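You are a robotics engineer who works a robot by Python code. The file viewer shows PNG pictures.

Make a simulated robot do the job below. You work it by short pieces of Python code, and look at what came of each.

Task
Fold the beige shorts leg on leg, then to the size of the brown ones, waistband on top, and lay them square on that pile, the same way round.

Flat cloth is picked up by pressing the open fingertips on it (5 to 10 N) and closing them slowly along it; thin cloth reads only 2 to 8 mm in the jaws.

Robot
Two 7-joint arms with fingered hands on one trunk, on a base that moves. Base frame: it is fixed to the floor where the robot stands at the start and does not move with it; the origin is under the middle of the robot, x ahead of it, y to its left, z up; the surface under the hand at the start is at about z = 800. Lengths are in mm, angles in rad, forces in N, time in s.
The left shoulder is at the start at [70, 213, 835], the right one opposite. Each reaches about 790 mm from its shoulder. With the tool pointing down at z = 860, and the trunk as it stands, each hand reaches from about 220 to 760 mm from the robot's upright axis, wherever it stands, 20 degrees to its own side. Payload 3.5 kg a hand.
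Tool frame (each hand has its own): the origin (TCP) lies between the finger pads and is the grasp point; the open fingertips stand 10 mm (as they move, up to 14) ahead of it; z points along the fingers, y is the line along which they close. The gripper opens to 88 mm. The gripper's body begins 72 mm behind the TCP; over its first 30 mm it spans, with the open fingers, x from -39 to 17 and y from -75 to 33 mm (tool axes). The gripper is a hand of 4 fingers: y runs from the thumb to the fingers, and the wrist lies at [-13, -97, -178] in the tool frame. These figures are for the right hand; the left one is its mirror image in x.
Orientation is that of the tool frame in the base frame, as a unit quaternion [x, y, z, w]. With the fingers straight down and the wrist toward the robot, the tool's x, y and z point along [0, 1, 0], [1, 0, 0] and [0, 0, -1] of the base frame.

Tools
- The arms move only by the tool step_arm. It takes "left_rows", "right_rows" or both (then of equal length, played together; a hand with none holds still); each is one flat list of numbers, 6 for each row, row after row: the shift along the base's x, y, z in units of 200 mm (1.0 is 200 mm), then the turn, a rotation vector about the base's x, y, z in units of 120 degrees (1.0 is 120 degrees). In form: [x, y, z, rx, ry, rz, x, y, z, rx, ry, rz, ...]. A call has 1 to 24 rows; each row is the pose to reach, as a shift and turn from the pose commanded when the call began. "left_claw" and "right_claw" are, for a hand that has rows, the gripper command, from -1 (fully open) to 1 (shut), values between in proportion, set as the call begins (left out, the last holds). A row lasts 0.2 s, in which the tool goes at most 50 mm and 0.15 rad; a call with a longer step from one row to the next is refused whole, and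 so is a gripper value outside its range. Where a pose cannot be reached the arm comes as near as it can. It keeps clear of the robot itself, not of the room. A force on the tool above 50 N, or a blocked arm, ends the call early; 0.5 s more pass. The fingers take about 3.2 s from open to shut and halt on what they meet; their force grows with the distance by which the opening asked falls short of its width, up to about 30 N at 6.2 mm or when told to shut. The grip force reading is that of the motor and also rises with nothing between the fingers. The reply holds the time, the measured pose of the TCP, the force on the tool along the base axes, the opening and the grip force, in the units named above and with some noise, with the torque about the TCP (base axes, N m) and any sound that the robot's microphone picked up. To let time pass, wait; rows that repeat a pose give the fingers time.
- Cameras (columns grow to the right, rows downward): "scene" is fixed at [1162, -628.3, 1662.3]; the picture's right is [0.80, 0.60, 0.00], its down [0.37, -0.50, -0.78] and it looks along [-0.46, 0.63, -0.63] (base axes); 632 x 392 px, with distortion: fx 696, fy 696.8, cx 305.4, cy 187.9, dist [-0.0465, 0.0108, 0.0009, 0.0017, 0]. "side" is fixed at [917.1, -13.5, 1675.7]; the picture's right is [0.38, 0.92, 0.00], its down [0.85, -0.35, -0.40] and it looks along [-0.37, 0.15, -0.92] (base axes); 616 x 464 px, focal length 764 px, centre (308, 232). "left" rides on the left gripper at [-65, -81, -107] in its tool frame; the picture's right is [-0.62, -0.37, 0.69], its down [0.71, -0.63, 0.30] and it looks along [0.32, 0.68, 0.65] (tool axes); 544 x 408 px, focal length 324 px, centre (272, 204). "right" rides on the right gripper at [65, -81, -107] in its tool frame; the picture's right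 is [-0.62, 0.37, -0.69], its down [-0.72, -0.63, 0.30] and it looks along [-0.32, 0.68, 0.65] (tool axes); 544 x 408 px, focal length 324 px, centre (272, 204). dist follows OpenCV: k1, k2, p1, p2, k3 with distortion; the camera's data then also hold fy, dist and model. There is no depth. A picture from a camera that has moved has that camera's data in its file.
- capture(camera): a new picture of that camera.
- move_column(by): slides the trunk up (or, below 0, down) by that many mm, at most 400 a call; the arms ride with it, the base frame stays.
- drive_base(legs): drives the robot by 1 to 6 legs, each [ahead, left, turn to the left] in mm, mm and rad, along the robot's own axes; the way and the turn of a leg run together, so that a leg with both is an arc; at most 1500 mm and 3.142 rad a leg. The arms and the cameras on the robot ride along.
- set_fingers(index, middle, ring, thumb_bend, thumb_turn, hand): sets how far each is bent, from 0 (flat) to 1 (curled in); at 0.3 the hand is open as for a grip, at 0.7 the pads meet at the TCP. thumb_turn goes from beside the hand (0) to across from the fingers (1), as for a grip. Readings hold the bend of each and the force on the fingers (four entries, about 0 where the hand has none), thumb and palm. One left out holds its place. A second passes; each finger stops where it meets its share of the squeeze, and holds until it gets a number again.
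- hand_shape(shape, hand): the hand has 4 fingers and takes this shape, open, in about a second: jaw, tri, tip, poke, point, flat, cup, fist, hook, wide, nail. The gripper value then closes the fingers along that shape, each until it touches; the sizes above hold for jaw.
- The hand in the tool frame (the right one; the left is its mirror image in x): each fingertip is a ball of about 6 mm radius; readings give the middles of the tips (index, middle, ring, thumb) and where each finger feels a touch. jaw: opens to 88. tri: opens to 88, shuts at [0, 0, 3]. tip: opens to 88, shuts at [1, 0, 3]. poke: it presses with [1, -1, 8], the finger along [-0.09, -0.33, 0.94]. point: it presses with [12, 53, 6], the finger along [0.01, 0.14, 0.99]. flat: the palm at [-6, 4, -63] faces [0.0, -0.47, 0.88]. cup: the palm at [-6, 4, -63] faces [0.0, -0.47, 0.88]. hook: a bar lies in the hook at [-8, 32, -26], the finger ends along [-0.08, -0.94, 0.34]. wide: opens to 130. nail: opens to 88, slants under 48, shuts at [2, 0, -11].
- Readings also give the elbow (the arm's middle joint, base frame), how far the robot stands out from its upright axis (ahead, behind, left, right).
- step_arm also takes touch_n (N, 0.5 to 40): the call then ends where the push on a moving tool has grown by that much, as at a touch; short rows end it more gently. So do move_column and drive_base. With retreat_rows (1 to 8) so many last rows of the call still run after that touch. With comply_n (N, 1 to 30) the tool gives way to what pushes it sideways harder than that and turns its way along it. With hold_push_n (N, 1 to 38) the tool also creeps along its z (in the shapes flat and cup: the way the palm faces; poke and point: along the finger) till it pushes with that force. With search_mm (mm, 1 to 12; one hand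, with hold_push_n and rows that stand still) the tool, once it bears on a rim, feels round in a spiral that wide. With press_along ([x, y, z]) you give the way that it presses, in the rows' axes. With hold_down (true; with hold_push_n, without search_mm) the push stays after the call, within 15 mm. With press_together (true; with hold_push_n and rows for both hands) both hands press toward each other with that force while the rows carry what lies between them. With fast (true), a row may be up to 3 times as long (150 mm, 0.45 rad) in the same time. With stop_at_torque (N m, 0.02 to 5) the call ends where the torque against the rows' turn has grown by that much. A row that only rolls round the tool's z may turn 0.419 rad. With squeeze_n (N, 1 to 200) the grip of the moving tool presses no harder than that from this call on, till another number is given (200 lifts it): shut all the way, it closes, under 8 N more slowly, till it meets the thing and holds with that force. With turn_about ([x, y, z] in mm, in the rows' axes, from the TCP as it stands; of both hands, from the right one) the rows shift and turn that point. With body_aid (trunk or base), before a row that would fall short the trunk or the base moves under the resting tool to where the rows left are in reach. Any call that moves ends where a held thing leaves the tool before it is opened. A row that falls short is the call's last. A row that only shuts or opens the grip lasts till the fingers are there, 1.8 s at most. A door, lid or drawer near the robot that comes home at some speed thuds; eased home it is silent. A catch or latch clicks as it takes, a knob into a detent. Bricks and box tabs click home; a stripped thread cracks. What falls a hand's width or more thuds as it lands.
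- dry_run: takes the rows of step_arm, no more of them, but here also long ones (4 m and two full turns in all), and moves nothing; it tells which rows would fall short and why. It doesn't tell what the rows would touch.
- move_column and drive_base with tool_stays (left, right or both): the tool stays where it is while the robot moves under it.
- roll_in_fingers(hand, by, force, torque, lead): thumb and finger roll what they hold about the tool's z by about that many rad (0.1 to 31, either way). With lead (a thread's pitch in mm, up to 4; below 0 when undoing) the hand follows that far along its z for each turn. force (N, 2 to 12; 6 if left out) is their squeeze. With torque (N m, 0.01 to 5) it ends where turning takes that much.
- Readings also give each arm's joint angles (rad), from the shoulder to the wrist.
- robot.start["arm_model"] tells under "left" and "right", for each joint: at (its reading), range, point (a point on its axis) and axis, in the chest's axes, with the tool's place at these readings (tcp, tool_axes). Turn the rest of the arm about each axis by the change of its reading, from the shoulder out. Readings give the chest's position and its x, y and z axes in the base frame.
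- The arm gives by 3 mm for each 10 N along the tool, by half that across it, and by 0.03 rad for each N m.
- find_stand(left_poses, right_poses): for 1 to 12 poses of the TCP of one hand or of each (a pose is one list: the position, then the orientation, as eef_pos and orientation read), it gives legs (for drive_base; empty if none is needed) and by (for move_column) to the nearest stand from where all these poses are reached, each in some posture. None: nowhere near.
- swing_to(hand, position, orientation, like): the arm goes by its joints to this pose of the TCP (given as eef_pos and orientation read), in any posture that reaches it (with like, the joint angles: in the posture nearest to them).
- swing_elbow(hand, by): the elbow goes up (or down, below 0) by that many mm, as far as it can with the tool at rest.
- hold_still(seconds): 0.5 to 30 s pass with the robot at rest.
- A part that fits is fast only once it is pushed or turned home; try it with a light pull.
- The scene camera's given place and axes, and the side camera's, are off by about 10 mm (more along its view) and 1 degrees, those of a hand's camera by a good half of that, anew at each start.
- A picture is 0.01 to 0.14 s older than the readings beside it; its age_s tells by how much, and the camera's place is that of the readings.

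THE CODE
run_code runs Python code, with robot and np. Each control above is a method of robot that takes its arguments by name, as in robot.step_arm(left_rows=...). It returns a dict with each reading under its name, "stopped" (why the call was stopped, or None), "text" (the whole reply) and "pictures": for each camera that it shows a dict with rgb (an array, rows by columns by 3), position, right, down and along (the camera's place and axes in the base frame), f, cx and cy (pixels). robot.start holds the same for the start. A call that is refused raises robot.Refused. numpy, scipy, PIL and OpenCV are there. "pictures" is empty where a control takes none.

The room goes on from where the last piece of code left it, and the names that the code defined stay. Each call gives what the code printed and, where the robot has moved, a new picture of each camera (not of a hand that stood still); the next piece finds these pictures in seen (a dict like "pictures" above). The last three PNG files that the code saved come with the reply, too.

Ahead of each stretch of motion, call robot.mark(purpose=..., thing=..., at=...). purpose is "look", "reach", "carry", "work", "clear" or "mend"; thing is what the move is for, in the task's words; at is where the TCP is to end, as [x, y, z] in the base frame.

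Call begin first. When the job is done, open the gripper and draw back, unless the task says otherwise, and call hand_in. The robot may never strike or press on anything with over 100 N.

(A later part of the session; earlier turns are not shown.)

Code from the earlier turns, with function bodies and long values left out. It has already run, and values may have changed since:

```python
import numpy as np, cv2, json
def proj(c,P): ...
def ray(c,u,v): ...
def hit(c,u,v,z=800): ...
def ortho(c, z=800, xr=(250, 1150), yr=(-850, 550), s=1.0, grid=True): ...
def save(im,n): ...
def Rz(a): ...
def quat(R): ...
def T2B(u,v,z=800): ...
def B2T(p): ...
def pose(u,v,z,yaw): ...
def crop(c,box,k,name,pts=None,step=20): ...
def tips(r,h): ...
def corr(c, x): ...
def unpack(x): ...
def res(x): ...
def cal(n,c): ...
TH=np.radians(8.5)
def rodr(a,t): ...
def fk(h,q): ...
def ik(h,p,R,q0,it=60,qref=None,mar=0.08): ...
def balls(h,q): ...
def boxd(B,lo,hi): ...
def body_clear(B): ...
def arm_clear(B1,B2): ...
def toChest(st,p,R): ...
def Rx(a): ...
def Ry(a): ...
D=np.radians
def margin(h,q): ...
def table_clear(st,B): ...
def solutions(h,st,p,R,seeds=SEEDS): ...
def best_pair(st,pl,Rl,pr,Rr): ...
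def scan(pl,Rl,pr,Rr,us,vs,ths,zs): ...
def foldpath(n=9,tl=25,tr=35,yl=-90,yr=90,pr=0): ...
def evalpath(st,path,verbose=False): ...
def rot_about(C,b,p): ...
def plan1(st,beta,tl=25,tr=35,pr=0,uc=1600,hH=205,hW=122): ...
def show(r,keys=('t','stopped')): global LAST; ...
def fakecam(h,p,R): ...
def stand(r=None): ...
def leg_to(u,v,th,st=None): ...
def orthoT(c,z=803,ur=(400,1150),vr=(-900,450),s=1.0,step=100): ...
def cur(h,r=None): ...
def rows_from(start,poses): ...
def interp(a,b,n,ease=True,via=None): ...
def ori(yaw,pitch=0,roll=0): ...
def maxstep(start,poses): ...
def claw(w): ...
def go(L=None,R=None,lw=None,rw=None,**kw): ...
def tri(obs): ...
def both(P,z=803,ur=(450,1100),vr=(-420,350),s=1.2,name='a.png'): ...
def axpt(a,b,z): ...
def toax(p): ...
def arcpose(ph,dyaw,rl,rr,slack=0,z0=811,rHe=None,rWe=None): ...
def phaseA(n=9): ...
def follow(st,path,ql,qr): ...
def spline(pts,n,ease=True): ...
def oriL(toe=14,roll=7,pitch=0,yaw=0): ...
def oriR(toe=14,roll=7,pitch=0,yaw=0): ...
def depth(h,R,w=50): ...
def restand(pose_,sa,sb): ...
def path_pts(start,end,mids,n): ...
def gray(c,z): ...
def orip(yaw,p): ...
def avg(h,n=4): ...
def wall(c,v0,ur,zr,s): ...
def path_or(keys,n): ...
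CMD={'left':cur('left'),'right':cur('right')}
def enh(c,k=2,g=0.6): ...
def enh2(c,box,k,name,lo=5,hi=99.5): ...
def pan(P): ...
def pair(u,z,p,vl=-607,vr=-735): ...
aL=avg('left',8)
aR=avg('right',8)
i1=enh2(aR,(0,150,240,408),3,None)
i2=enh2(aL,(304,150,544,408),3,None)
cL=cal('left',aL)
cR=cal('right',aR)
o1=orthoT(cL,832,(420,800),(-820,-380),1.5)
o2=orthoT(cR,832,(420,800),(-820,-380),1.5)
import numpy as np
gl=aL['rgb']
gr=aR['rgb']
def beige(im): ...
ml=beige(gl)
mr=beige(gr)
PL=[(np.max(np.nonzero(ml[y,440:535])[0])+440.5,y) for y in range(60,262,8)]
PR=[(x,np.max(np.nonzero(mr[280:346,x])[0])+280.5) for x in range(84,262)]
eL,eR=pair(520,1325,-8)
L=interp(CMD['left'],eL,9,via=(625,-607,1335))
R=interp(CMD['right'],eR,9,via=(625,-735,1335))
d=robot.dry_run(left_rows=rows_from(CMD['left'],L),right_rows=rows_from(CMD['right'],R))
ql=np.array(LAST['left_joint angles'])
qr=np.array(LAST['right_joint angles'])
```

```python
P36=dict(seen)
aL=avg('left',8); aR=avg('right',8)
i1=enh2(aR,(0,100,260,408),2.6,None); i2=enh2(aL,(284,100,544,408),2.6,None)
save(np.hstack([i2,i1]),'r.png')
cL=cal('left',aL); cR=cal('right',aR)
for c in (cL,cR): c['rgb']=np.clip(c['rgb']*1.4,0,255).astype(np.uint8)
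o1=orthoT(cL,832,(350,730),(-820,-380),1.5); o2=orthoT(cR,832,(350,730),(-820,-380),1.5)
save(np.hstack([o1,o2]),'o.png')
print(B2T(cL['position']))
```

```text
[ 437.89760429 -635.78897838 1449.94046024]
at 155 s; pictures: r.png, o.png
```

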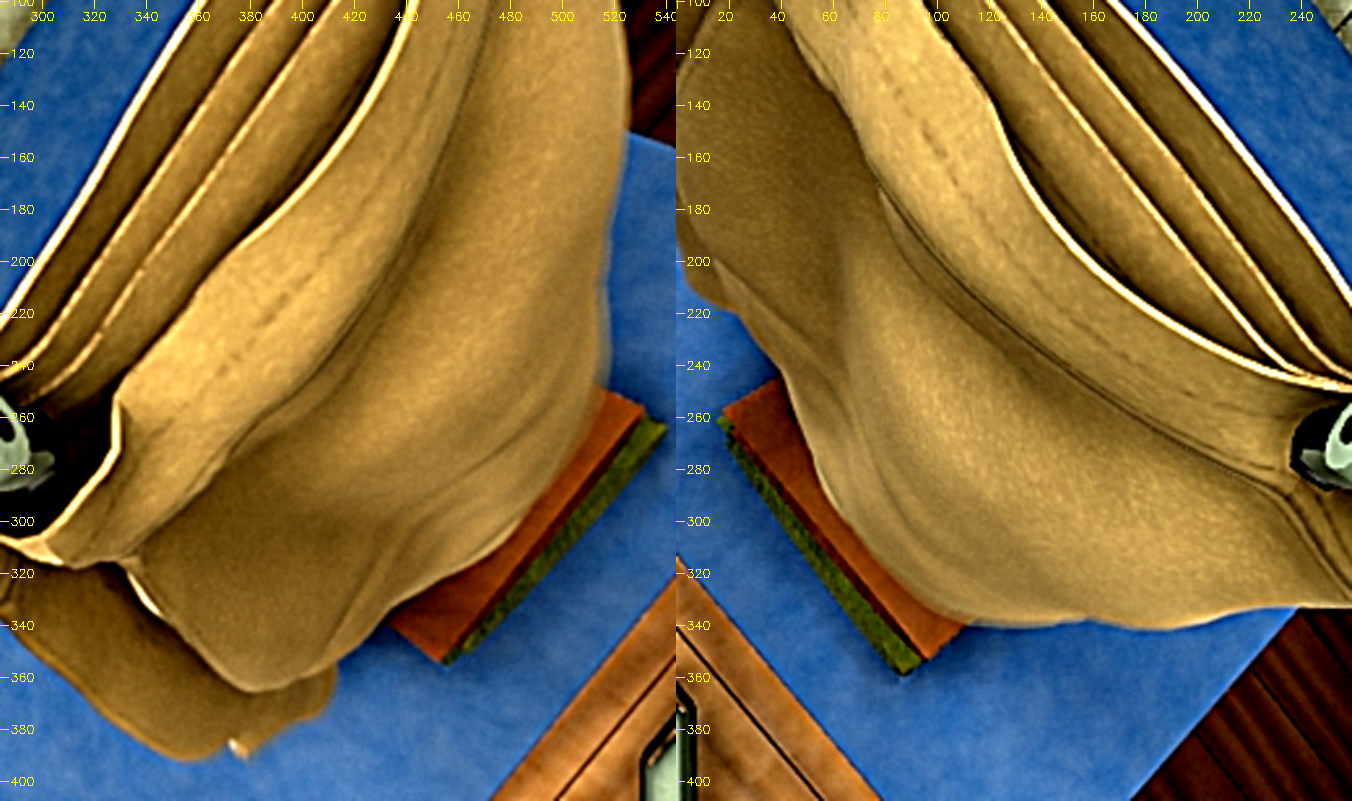

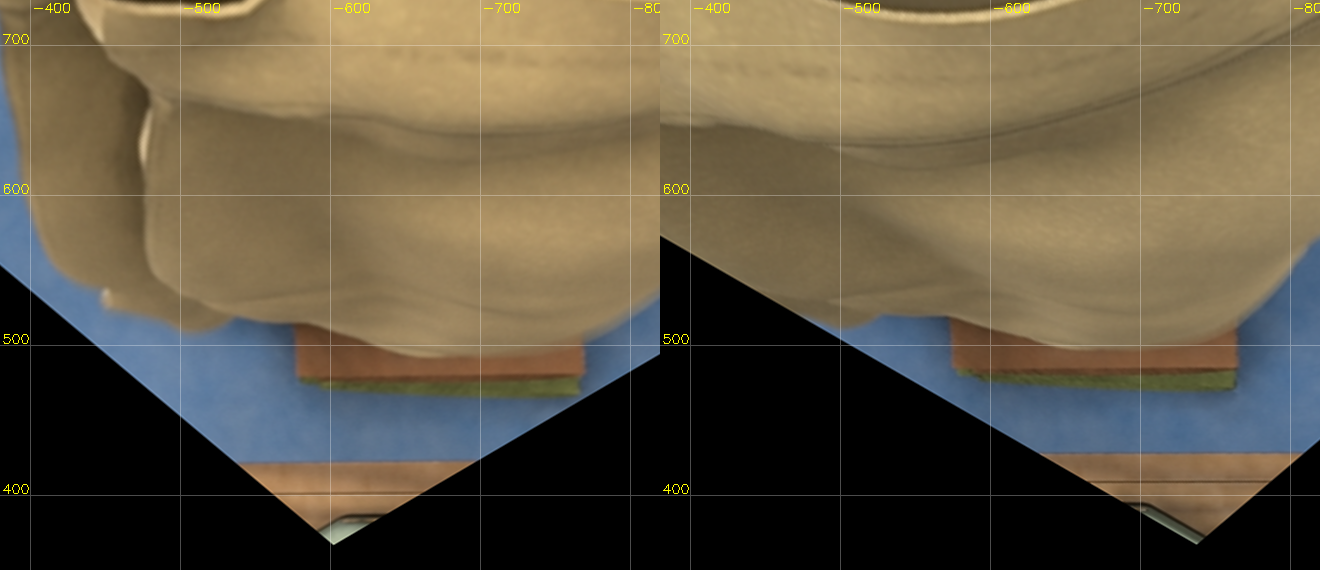

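```python
keys=[(519,1325,-8),(470,1324,-8),(435,1310,-8),(440,1283,-8),(480,1272,-8),(560,1258,-9),(625,1212,-11),(690,1150,-13)]
KL=[CMD['left']]+[pair(*k)[0] for k in keys[1:]]; KR=[CMD['right']]+[pair(*k)[1] for k in keys[1:]]
L=path_or(KL,24); R=path_or(KR,24)
print(np.round([p for p,_ in L]).astype(int)[:,[0,2]].tolist())
d=robot.dry_run(left_rows=rows_from(CMD['left'],L),right_rows=rows_from(CMD['right'],R)); print(d['text'][:300])
ql=np.array(LAST['left_joint angles']); qr=np.array(LAST['right_joint angles'])
_=follow(stand(),list(zip(L,R))[2::3],ql,qr)
```

```text
[[509, 1325], [496, 1325], [483, 1324], [468, 1324], [449, 1320], [435, 1312], [437, 1294], [444, 1280], [463, 1275], [485, 1271], [506, 1268], [527, 1265], [548, 1261], [566, 1256], [584, 1246], [600, 1234], [615, 1221], [629, 1209], [642, 1198], [654, 1187], [664, 1177], [674, 1167], [683, 1158], [690, 1150]]
every row is in reach
left fingertips at the last pose, as now bent (base frame): [[774.0, -504.0, 1145.0], [774.0, -490.0, 1143.0], [772.0, -476.0, 1145.0], [763.0, -498.0, 1148.0]]
right fingertips at the last pose, as now bent (base frame): [[791.0, -618.0, 1146.0], [796.0, -631.0, 1144.0], [798.
0 0 [ 94. 123. 499. 494.  12.] [ 2.88  0.33  1.12  1.65  1.04 -0.8  -0.24] [ 2.88  0.49  1.13  1.7   1.17 -0.78 -0.41]
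0 0 [ 64.  85. 498. 493.  12.] [ 2.89  0.43  1.29  1.84  1.14 -0.76 -0.13] [ 2.89  0.6   1.29  1.89  1.26 -0.75 -0.28]
0 0 [ 93. 114. 494. 487.  12.] [ 2.83  0.43  1.2   1.9   1.02 -0.65 -0.09] [ 2.82  0.61  1.23  1.95  1.16 -0.64 -0.25]
0 0 [121. 151. 490. 484.  12.] [ 2.78  0.32  1.    1.71  0.86 -0.66 -0.18] [ 2.74  0.5   1.06  1.76  1.04 -0.62 -0.36]
0 0 [106. 137. 485. 479.  12.] [ 2.71  0.19  0.8   1.54  0.66 -0.71 -0.2 ] [ 2.66  0.39  0.9   1.57  0.89 -0.66 -0.42]
0 0 [ 97. 125. 475. 470.  12.] [ 2.6   0.09  0.64  1.41  0.46 -0.73 -0.16] [ 2.56  0.29  0.76  1.45  0.72 -0.68 -0.41]
0 0 [ 91. 116. 458. 458.  12.] [ 2.48  0.03  0.54  1.27  0.35 -0.75 -0.14] [ 2.45  0.22  0.67  1.31  0.6  -0.7  -0.41]
0 0 [ 90. 113. 431. 431.  12.] [ 2.37 -0.02  0.5   1.15  0.3  -0.77 -0.14] [ 2.35  0.17  0.62  1.19  0.53 -0.73 -0.41]
at 155 s; pictures: scene, side
```

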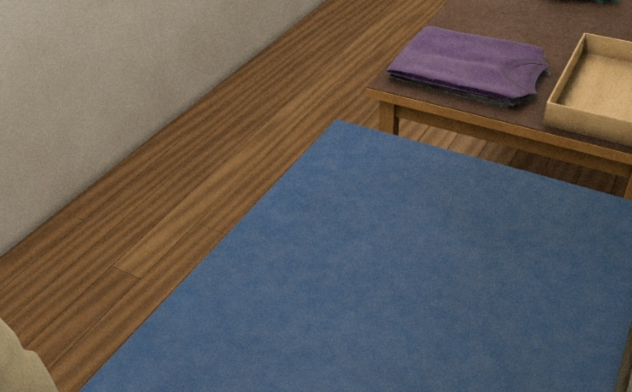

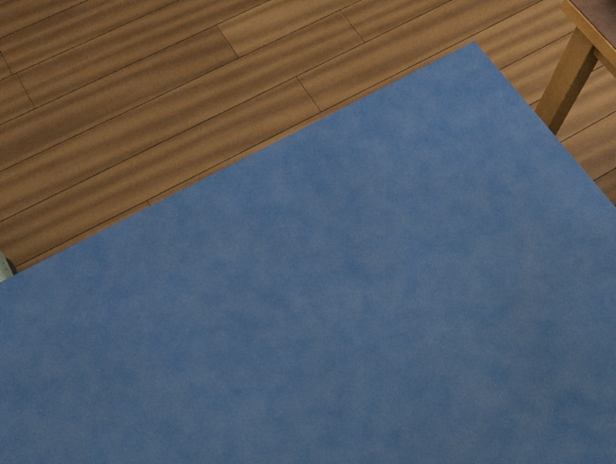

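```python
robot.mark(purpose='mend',thing='beige shorts',at=T2B(690,-607,1150).tolist())
r=go(L,R)
def look(z=832,ur=(420,800),vr=(-820,-380),n=6,g=1.3,name='o.png'):
    global aL,aR,cL,cR
    aL=avg('left',n); aR=avg('right',n)
    cL=cal('left',aL); cR=cal('right',aR)
    for c in (cL,cR): c['rgb']=np.clip(c['rgb']*g,0,255).astype(np.uint8)
    save(np.hstack([orthoT(cL,z,ur,vr,1.5),orthoT(cR,z,ur,vr,1.5)]),name)
look()
```

```text
t 160.2 stopped None
left T [ 689.8 -607.1 1149.3] F [-0.1, -2.0, -1.3] w 0.0 g 30.3 q [ 2.24  0.1   0.92  1.07  0.87 -0.63 -0.55]
right T [ 689.4 -735.4 1149.1] F [-0.4, 1.3, -0.7] w 0.0 g 29.8 q [ 2.28  0.24  0.87  1.17  0.85 -0.63 -0.62]
chest T [  86.5 -640.4 1202.8] head 0.0 [175.4, -622.1, 0.154]
["left joints allow a turn about the tool's z of: [1.047, -0.524]", "right joints allow a turn about the tool's z of: [0.873, -1.047]"]
at 161 s; pictures: scene, right, left, side, o.png
```

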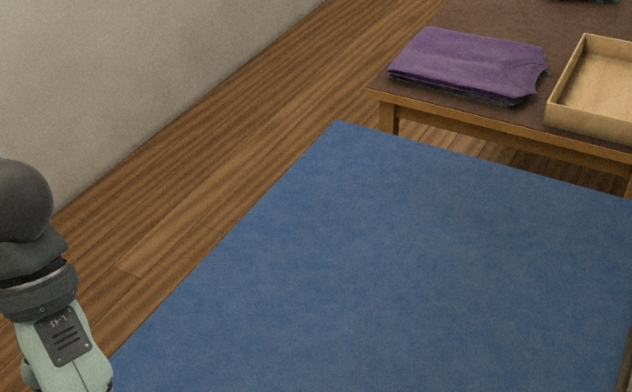

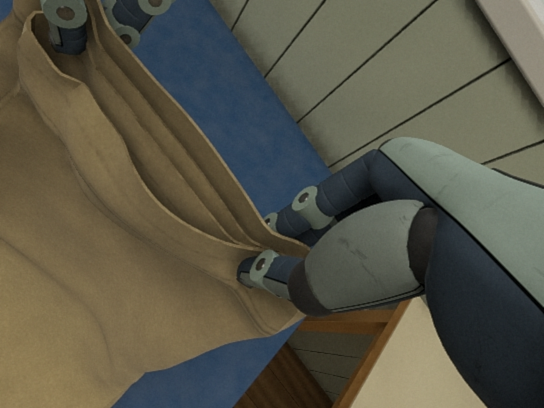

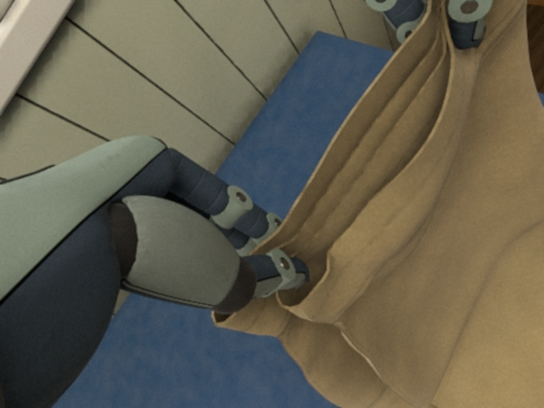

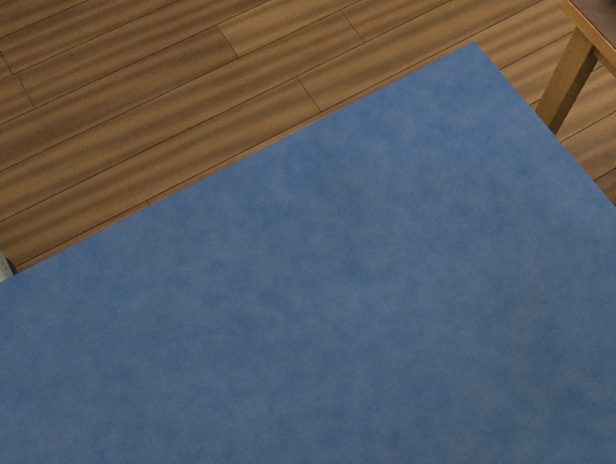

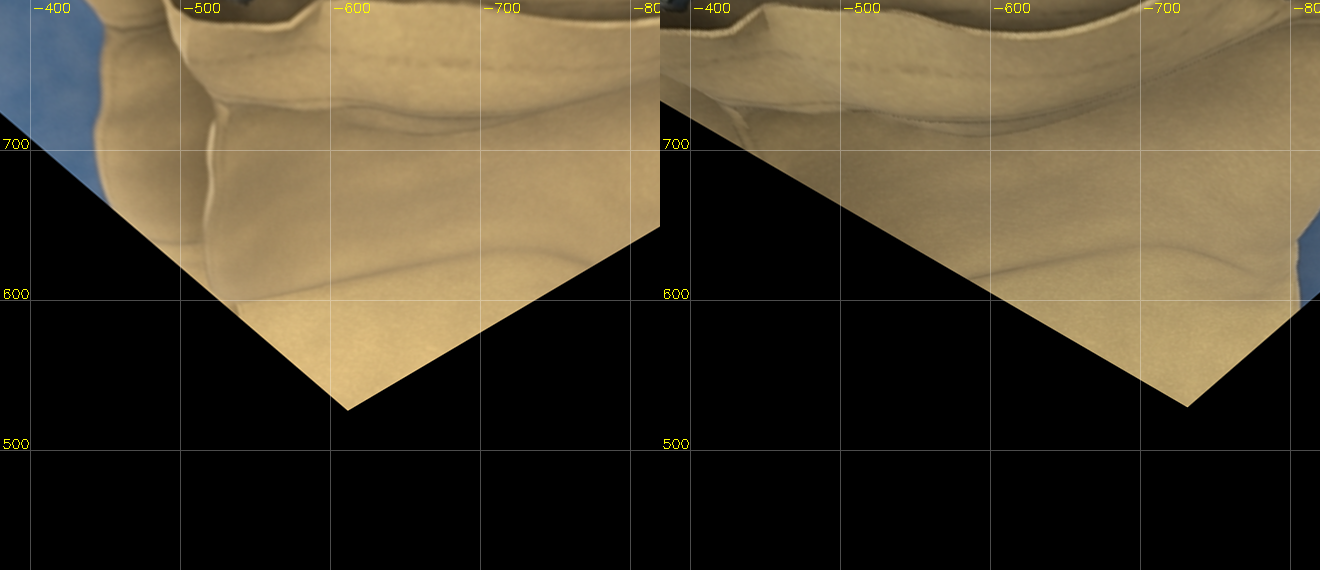

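```python
P37=dict(seen)
i1=enh2(aR,(0,130,300,408),2.4,None); i2=enh2(aL,(244,130,544,408),2.4,None)
save(np.hstack([i2,i1]),'r.png')
for u,z,p in((690,1150,-24),(680,1150,-28),(670,1160,-30)):
    eL,eR=pair(u,z,p)
    d=robot.dry_run(left_rows=rows_from(CMD['left'],[eL]),right_rows=rows_from(CMD['right'],[eR])); print(u,z,p,d['text'][:200].split('\n')[0])
```

```text
690 1150 -24 every row is in reach
680 1150 -28 every row is in reach
670 1160 -30 every row is in reach
at 161 s; pictures: scene, side, r.png
```

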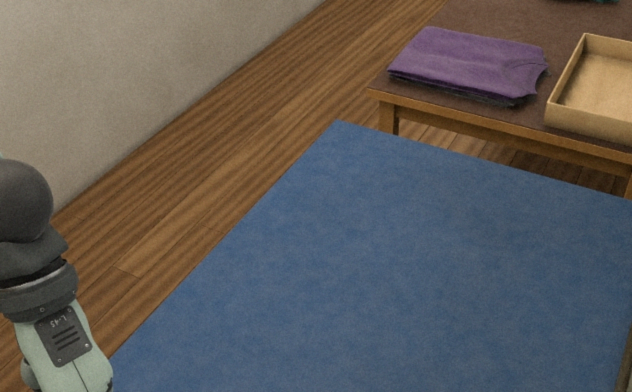

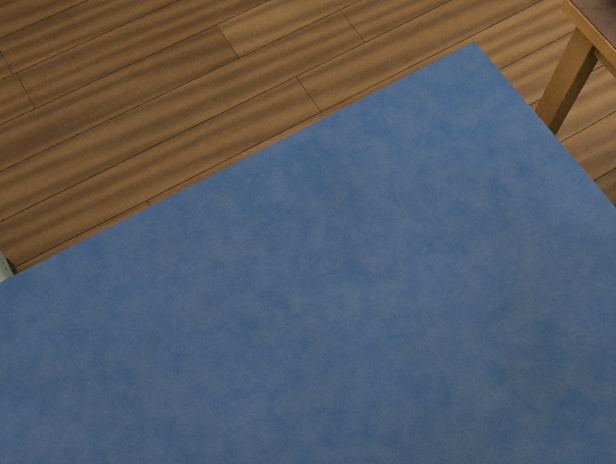

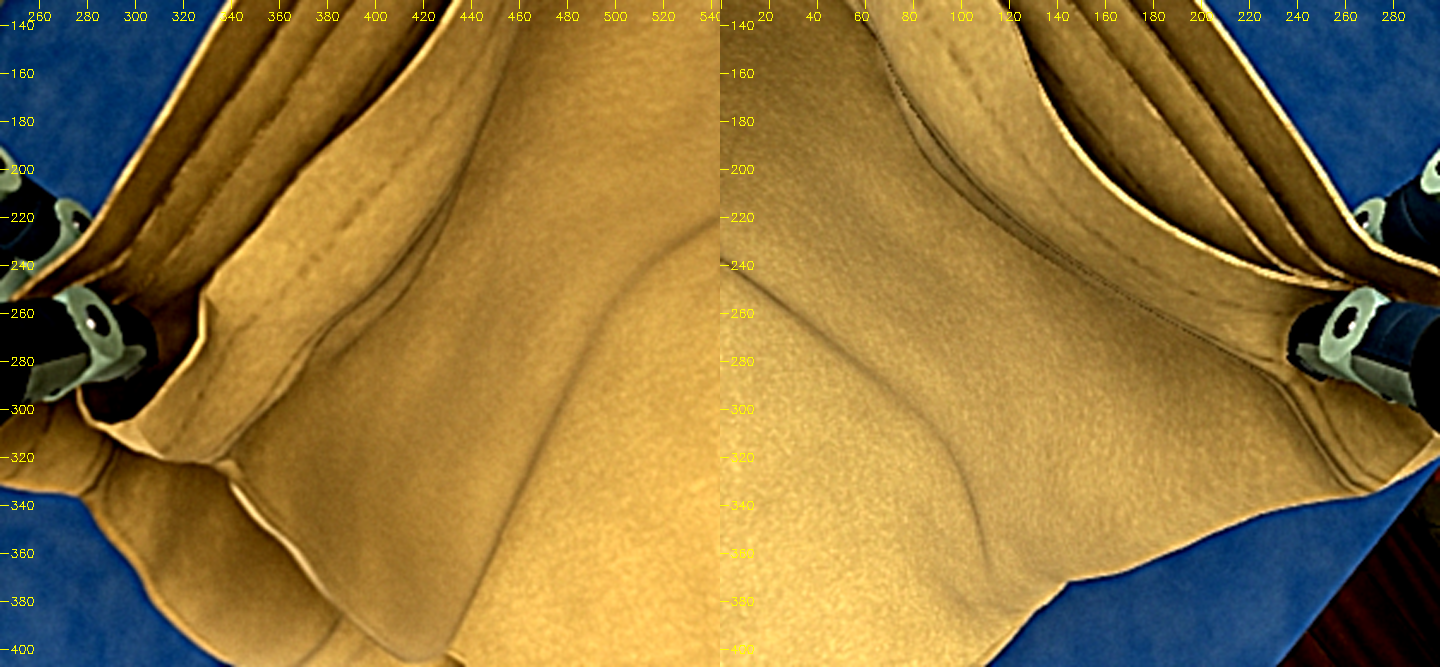

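```python
eL,eR=pair(682,1150,-29)
L=interp(CMD['left'],eL,4); R=interp(CMD['right'],eR,4)
d=robot.dry_run(left_rows=rows_from(CMD['left'],L),right_rows=rows_from(CMD['right'],R)); assert 'every row' in d['text'],d['text']
robot.mark(purpose='look',thing='beige shorts',at=T2B(682,-607,1150).tolist())
r=go(L,R)
look(ur=(380,760),vr=(-850,-410))
```

```text
t 162.2 stopped None
left T [ 683.8 -607.5 1148.7] F [0.1, -1.2, -1.0] w 0.0 g 29.7 q [ 2.12 -0.17  0.55  0.56  0.8  -1.28 -0.55]
right T [ 683.5 -734.8 1149.5] F [0.0, 1.1, -0.6] w 0.0 g 30.0 q [ 2.17 -0.01  0.58  0.71  0.85 -1.21 -0.67]
chest T [  87.6 -640.5 1202.9] head 0.0 [175.4, -622.1, 0.154]
["left joints allow a turn about the tool's z of: [0.698, -0.349]", "right joints allow a turn about the tool's z of: [0.873, -0.698]"]
at 163 s; pictures: scene, right, left, side, o.png
```

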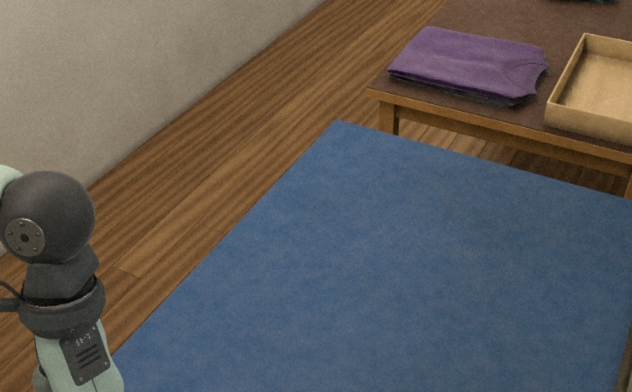

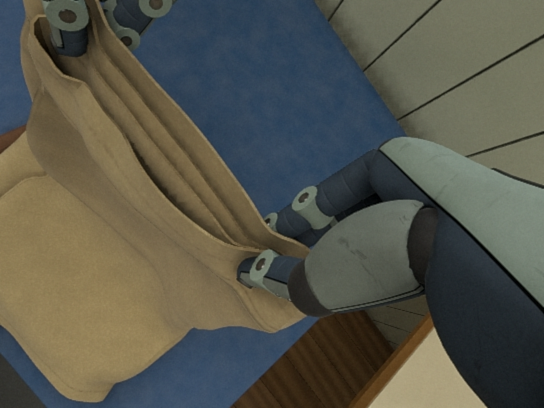

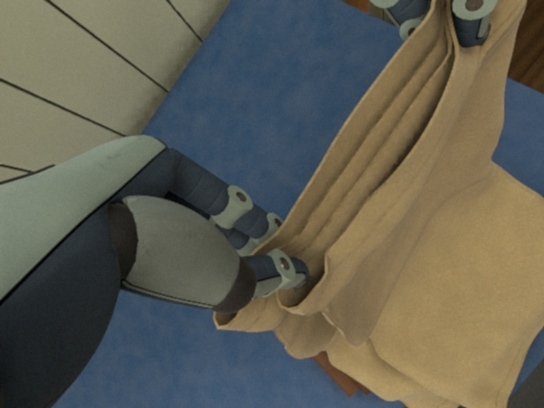

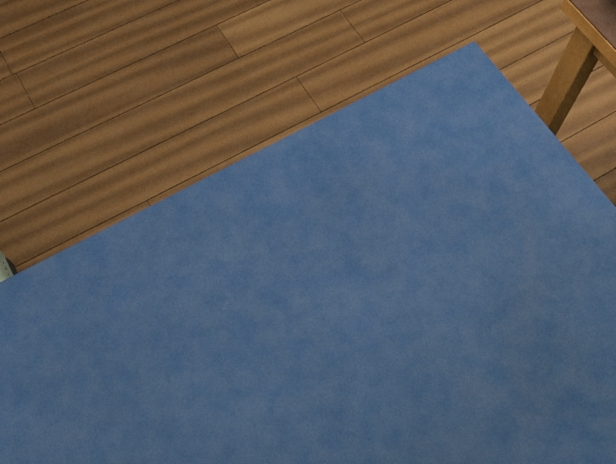

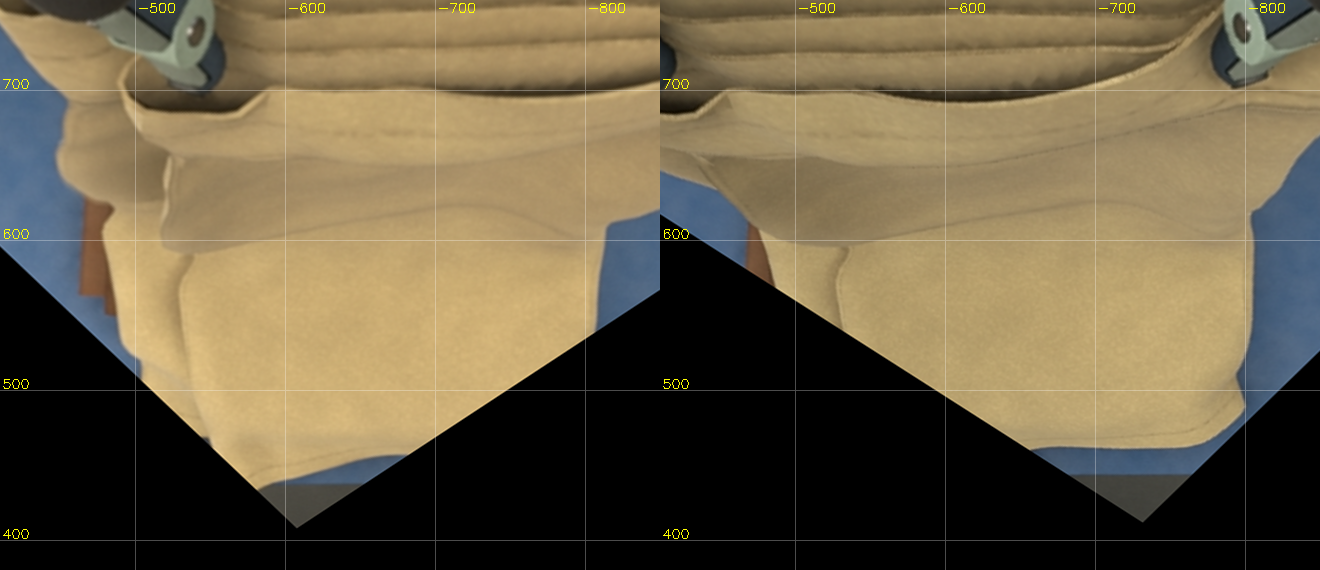

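```python
P38=dict(seen); A38=(aL,aR)
i1=enh2(aR,(0,80,300,408),2.3,None); i2=enh2(aL,(244,80,544,408),2.3,None)
save(np.hstack([i2,i1]),'r.png')
def edge_scan(cL,cR,side='right',th=range(-16,40,2)):
    # planes through the baseline; find outermost beige pixel in each picture along the epipolar line
    a=cL['position']; b=cR['position']; e=(b-a)/np.linalg.norm(b-a)
    f=Rz(TH)@np.array([1,0,0.]); f-=e*(f@e); f/=np.linalg.norm(f); dn=np.cross(e,f); dn*=-np.sign(dn[2])
    for t in th:
        n=np.cos(D(t))*dn+np.sin(D(t))*f; res=[]
        for c in(cL,cR):
            s=np.linspace(-1.2,1.2,2400); P=c['position']+300*(n[None]+s[:,None]*e[None])
            uv=proj(c,P); ok=np.isfinite(uv[:,0])&(uv[:,0]>1)&(uv[:,0]<542)&(uv[:,1]>1)&(uv[:,1]<406)
            im=cv2.GaussianBlur(c['rgb'].astype(np.float32),(0,0),0.8)
            col=np.zeros((len(s),3)); col[ok]=im[uv[ok,1].round().astype(int),uv[ok,0].round().astype(int)]
            m=(col[:,0]>col[:,2]*1.25)&(col[:,1]>0.76*col[:,0])&(col[:,1]<0.95*col[:,0])&(col[:,0]>55)
            lab,k=ndi.label(m)
            if k==0: res.append(None); continue
            big=np.argmax(np.bincount(lab)[1:])+1; idx=np.nonzero(lab==big)[0]
            i=idx[-1] if side=='right' else idx[0]; j=i+(3 if side=='right' else -3)
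            res.append(uv[i] if 0<=j<len(s) and ok[j] else None)
        if res[0] is not None and res[1] is not None: print(t,tri([(cL,res[0]),(cR,res[1])])[0])
import scipy.ndimage as ndi
for nm,P in(('P36',P36),('P37',P37),('P38',P38)):
    l=cal('left',P['left']); r_=cal('right',P['right'])
    for sd in('right','left'):
        print(nm,sd); edge_scan(l,r_,sd,np.arange(-26,26,1.5))
```

```text
P36 right
-2.0 [ 461.2 -669.3 2103.2]
4.0 [ 514.4 -543.9  322.4]
5.5 [ 490.7 -754.5  940.6]
7.0 [ 496.3 -760.3 1005.2]
8.5 [ 501.4 -765.8 1051.2]
10.0 [ 500.4 -761.6 1116.3]
11.5 [ 498.5 -759.4 1169.2]
13.0 [ 500.1 -763.6 1195.8]
14.5 [ 503.  -765.7 1211.9]
16.0 [ 506.1 -767.1 1224.2]
17.5 [ 507.4 -765.9 1240.1]
19.0 [ 508.9 -765.9 1253.2]
P36 left
-5.0 [ 532.8 -685.9 2525.5]
4.0 [ 509.5 -539.8  389.9]
5.5 [ 502.4 -631.1  780.3]
7.0 [ 516.  -579.8  801.6]
23.5 [ 509.1 -567.5 1282.2]
25.0 [ 510.3 -570.7 1291.2]
P37 right
10.0 [ 664.2 -774.  1050.8]
11.5 [ 667.4 -772.5 1065.3]
13.0 [ 670.6 -772.2 1076.7]
14.5 [ 673.6 -772.  1086.6]
16.0 [ 675.6 -771.8 1098.2]
17.5 [ 677.4 -771.5 1108.7]
19.0 [ 679.5 -772.4 1116.7]
23.5 [ 682.1 -730.6 1142.5]
25.0 [ 687.1 -730.7 1141. ]
P37 left
19.0 [ 678.7 -563.3 1106.6]
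20.5 [ 747.5 -490.9  933.2]
22.0 [ 684.3 -604.3 1120.9]
23.5 [ 689.1 -607.5 1121.4]
25.0 [ 690.1 -609.5 1130.2]
P38 right
-12.5 [ 557.3 -799.7  851.6]
-11.0 [ 569.9 -799.2  854.7]
-9.5 [ 581.8 -799.8  855.3]
-8.0 [ 595.4 -796.8  869.1]
-6.5 [ 607.  -796.5  872.7]
-5.0 [ 622.8 -782.8  929.1]
-3.5 [ 637.6 -771.2 1018.5]
-2.0 [ 645.5 -772.5 1036.6]
-0.5 [ 652.3 -770.1 1060.3]
1.0 [ 657.7 -765.2 1093.7]
2.5 [ 662.3 -767.  1108.5]
4.0 [ 665.9 -767.5 1125.7]
7.0 [ 671.7 -731.6 1147.6]
8.5 [ 675.9 -730.1 1145.1]
10.0 [ 679.7 -730.9 1146. ]
11.5 [ 682.9 -732.  1150.3]
13.0 [ 685.4 -731.3 1156.3]
14.5 [ 688.3 -733.8 1159.8]
P38 left
-9.5 [ 570.4 -478.5  818.4]
-8.0 [ 585.7 -483.   835.1]
-6.5 [ 597.8 -479.1  833.7]
-5.0 [ 614.7 -495.3  883.3]
-3.5 [ 629.4 -519.8  939.9]
-2.0 [ 637.5 -494.4  913.2]
-0.5 [ 648.5 -515.1  989.9]
1.0 [ 655.9 -533.6 1040.1]
2.5 [ 661.1 -550.9 1078.9]
4.0 [ 665.7 -557.9 1096.1]
5.5 [ 669.2 -691.7 1129.7]
7.0 [ 671.8 -609.6 1137.1]
8.5 [ 676.4 -609.9 1134.8]
10.0 [ 680.1 -609.8 1138.4]
11.5 [ 684.2 -608.4 1139.2]
13.0 [ 687.4 -608.8 1143.8]
14.5 [ 692.6 -601.4 1139.8]
16.0 [ 699.7 -652.2 1131.4]
17.5 [ 338.5   54.  2279.2]
22.0 [ 483.7 -385.2 1710.9]
23.5 [ 476.4 -394.1 1698.9]
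25.0 [ 468.3 -400.9 1689.4]
at 163 s; pictures: r.png
```

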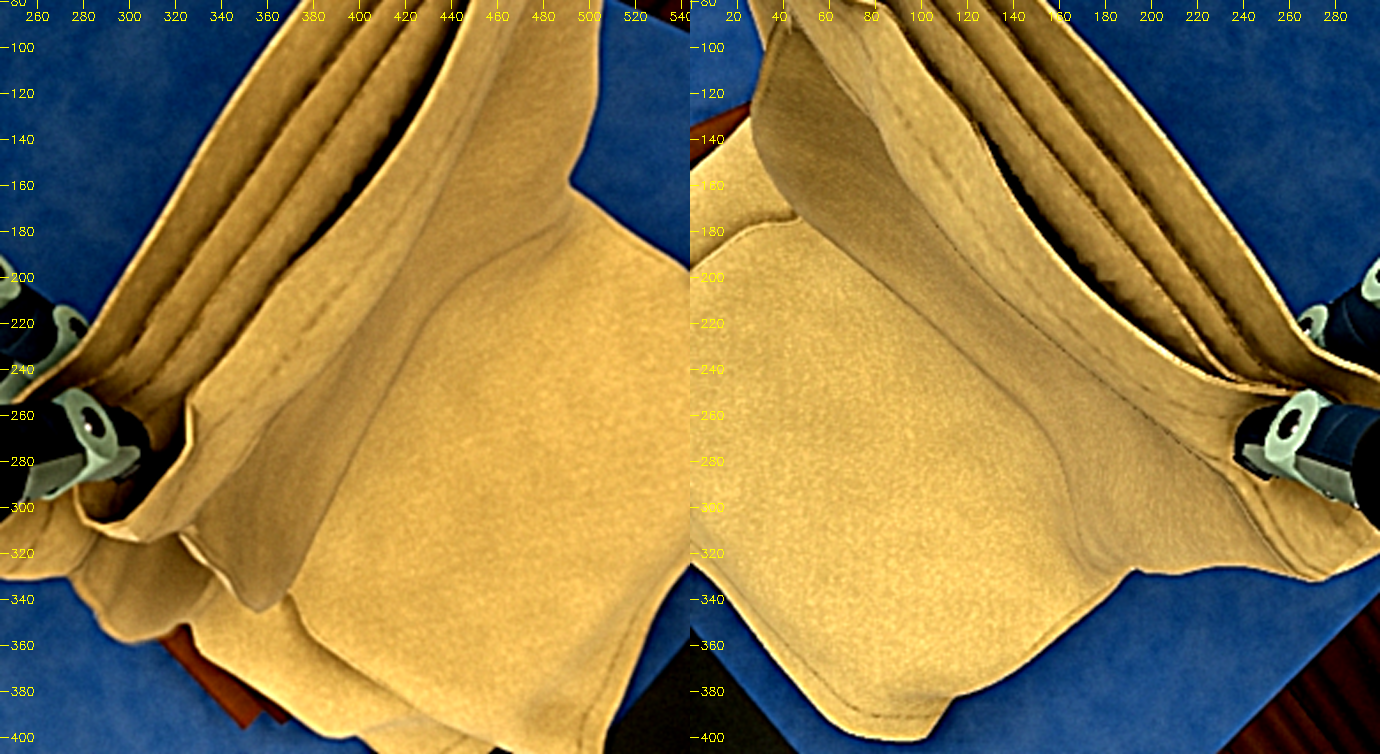

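```python
def pair2(u,z,p,dv=0,tilt=0,yaw=0):
    c=np.array([u,-671+dv,z],float); Q=Rz(D(yaw))@Rx(D(tilt))
    return (c+Q@np.array([0,64,0.]),Q@oriL(pitch=p)),(c+Q@np.array([0,-64,0.]),Q@oriR(pitch=p))
def both(keys,n):
    KL=[CMD['left']]+[pair2(*k)[0] for k in keys]; KR=[CMD['right']]+[pair2(*k)[1] for k in keys]
    L=path_or(KL,n); R=path_or(KR,n)
    d=robot.dry_run(left_rows=rows_from(CMD['left'],L),right_rows=rows_from(CMD['right'],R))
    print(d['text'].split('\n')[0][:300]); print(np.round([p for p,_ in L]).astype(int).tolist())
    return L,R,('every row' in d['text'])
L,R,ok=both([(642,1208,-23,3,1),(590,1262,-17,6,2),(545,1302,-13,9,3),(512,1322,-12,10,3)],16)
assert ok
robot.mark(purpose='mend',thing='beige shorts',at=T2B(*L[-1][0]).tolist())
r=go(L,R)
look(ur=(380,760),vr=(-850,-410))
```

```text
every row is in reach
[[677, -607, 1159], [670, -606, 1169], [663, -605, 1181], [654, -605, 1193], [644, -604, 1207], [633, -603, 1220], [620, -603, 1234], [607, -602, 1247], [594, -601, 1261], [580, -600, 1274], [568, -599, 1286], [555, -599, 1297], [543, -598, 1307], [532, -598, 1314], [521, -597, 1321], [512, -597, 1325]]
t 166.2 stopped None
left T [ 511.  -598.  1324.2] F [0.4, -4.0, -1.5] w 0.0 g 30.3 q [ 2.78  0.24  1.14  1.42  1.25 -0.85 -0.49]
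right T [ 510.5 -725.2 1318.6] F [-0.8, 3.8, -0.8] w 0.0 g 30.2 q [ 2.78  0.45  1.14  1.58  1.18 -0.8  -0.45]
chest T [  83.9 -640.4 1202.4] head 0.0 [175.4, -622.1, 0.154]
["left joints allow a turn about the tool's z of: [1.396, -0.524]", "right joints allow a turn about the tool's z of: [0.698, -1.396]"]
at 168 s; pictures: scene, right, left, side, o.png
```

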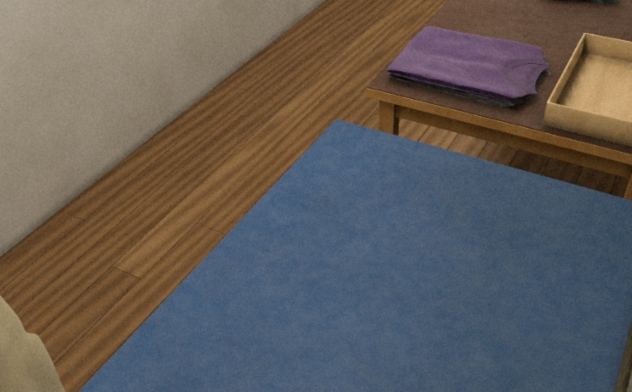

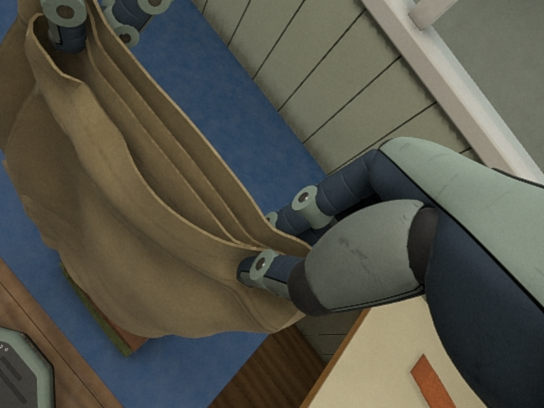

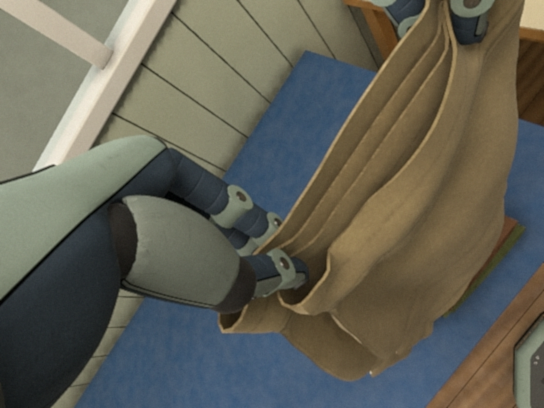

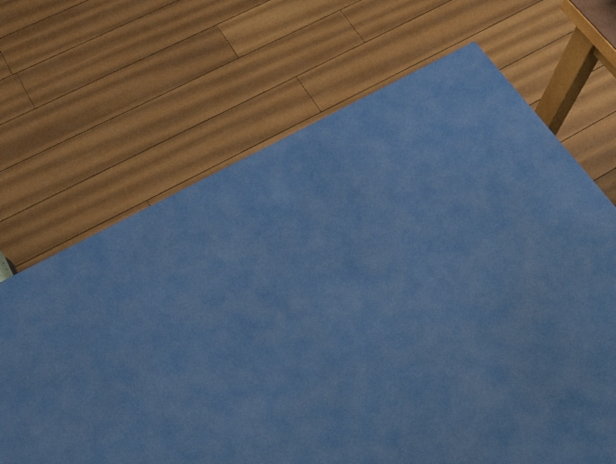

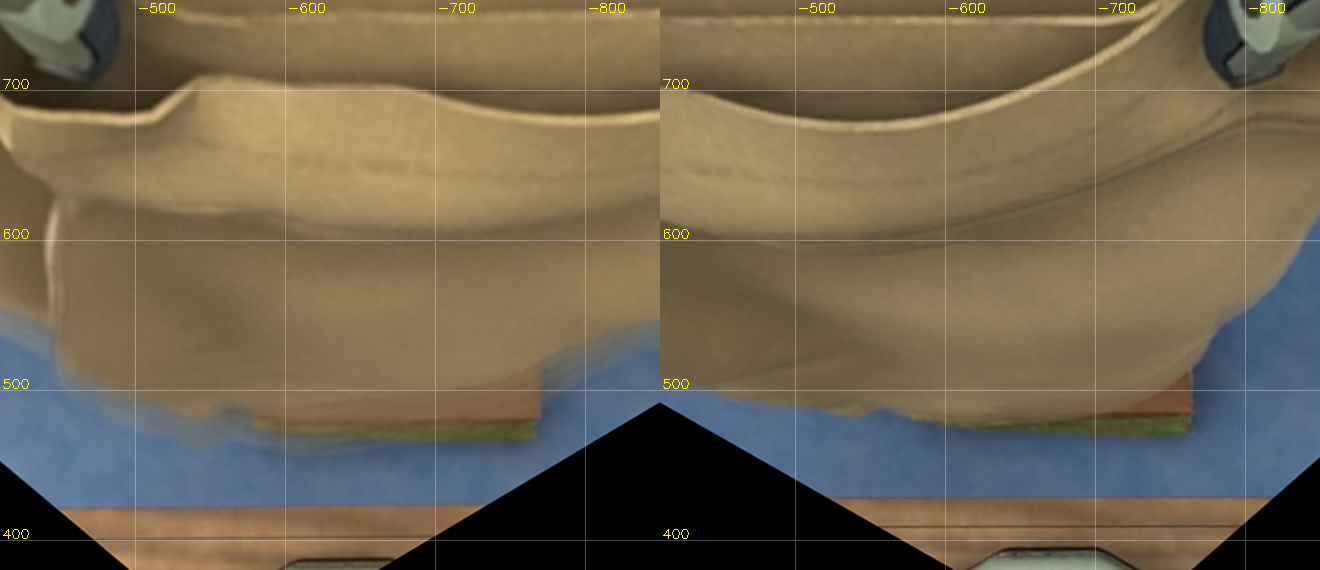

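```python
P39=dict(seen)
ims=[];ts=[]
for i in range(6):
    q=robot.capture(camera='left'); c=q['pictures']['left']; ts.append(q.get('t'))
    ims.append(enh2(c,(320,200,544,408),2,None))
save(np.vstack([np.hstack(ims[:3]),np.hstack(ims[3:])]),'r.png'); print(ts)
look(ur=(380,760),vr=(-850,-410))
edge_scan(cL,cR,'right',np.arange(2,24,1.0))
print(); edge_scan(cL,cR,'left',np.arange(2,24,1.0))
```

```text
[None, None, None, None, None, None]
4.0 [  259.5 -1155.1  4107.6]
5.0 [ 481.3 -728.9  996.4]
6.0 [ 492.8 -747.6  966. ]
7.0 [ 497.1 -750.8  999.2]
8.0 [ 495.5 -749.3 1066. ]
9.0 [ 490.4 -742.6 1139.9]
10.0 [ 489.8 -743.3 1174.3]
11.0 [ 491.9 -747.6 1188.5]
12.0 [ 493.3 -750.5 1204. ]
13.0 [ 495.5 -751.9 1213.5]
14.0 [ 496.7 -751.6 1225.9]
15.0 [ 497.2 -750.8 1239.1]
16.0 [ 498.  -751.1 1249.9]
17.0 [ 498.4 -751.4 1260.7]
18.0 [ 498.6 -752.2 1270.9]
19.0 [ 500.5 -754.8 1275.1]
20.0 [ 501.7 -756.9 1280.9]
21.0 [ 498.9 -754.9 1296.7]

4.0 [ 386.4 -848.1 2245.8]
5.0 [ 379.7 -856.5 2163.5]
18.0 [ 496.5 -552.4 1275.4]
19.0 [ 497.7 -555.7 1282.4]
20.0 [ 499.7 -556.7 1286.5]
21.0 [ 500.9 -558.5 1292.1]
22.0 [ 499.7 -601.1 1303. ]
23.0 [ 508.1 -591.  1290.9]
at 171 s; pictures: r.png, o.png
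```

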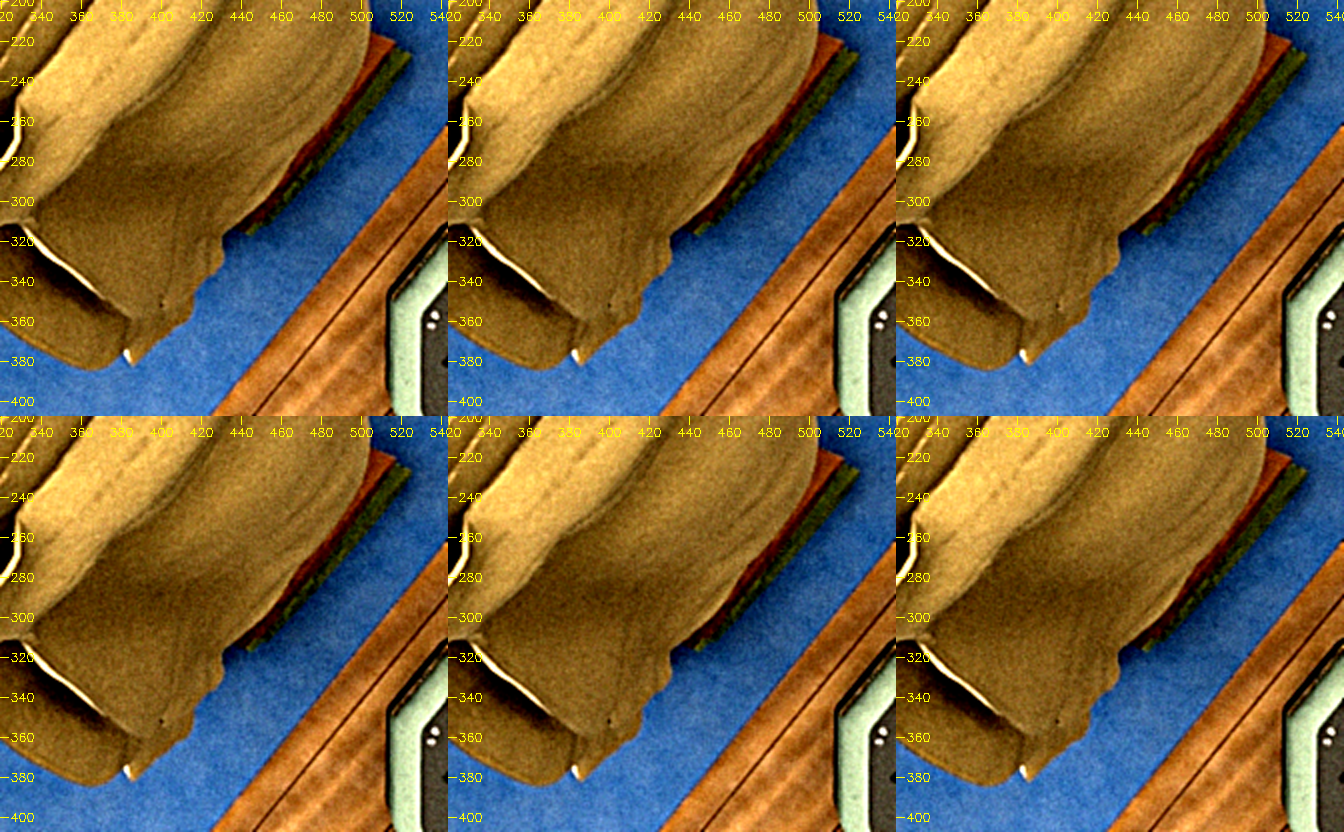

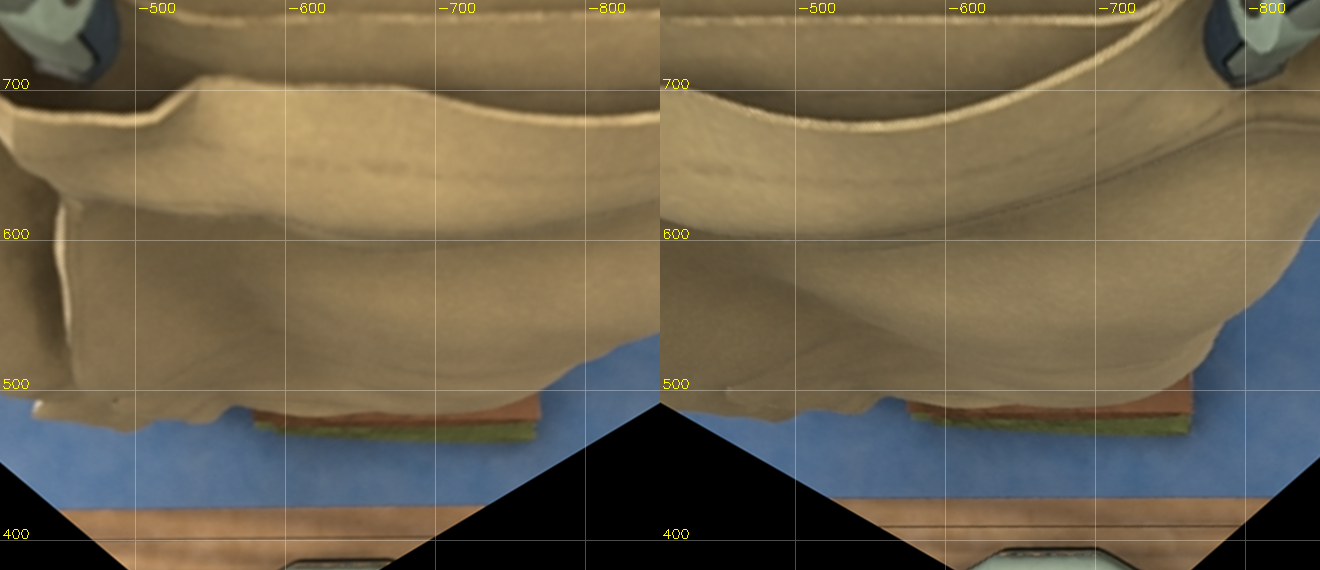

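```python
L,R,ok=both([(522,1305,-12,10,3),(548,1292,-12,10,3),(592,1283,-13,10,3),(642,1268,-15,10,3),(682,1240,-18,10,3),(710,1203,-20,10,2)],18)
assert ok
robot.mark(purpose='mend',thing='beige shorts',at=T2B(*L[-1][0]).tolist())
r=go(L,R)
look(ur=(420,800),vr=(-850,-410))
```

```text
every row is in reach
[[516, -597, 1317], [522, -597, 1309], [531, -597, 1302], [543, -597, 1297], [556, -597, 1293], [571, -597, 1290], [587, -597, 1288], [603, -597, 1284], [619, -597, 1279], [634, -597, 1274], [649, -597, 1268], [662, -597, 1260], [674, -597, 1250], [685, -597, 1241], [693, -597, 1231], [700, -597, 1222], [706, -597, 1213], [710, -597, 1205]]
t 175.6 stopped None
left T [ 711.7 -597.5 1204.8] F [0.2, -2.5, -0.8] w 0.0 g 29.9 q [ 2.14 -0.22  0.38  0.38  0.62 -1.37 -0.44]
right T [ 710.1 -725.4 1200.5] F [-0.4, 2.2, -1.2] w 0.0 g 29.9 q [ 2.2  -0.05  0.57  0.56  0.81 -1.22 -0.66]
chest T [  86.9 -640.2 1202.5] head 0.0 [175.4, -622.1, 0.154]
["left joints allow a turn about the tool's z of: [0.524, -0.524]", "right joints allow a turn about the tool's z of: [0.698, -0.524]"]
at 176 s; pictures: scene, right, left, side, o.png
```

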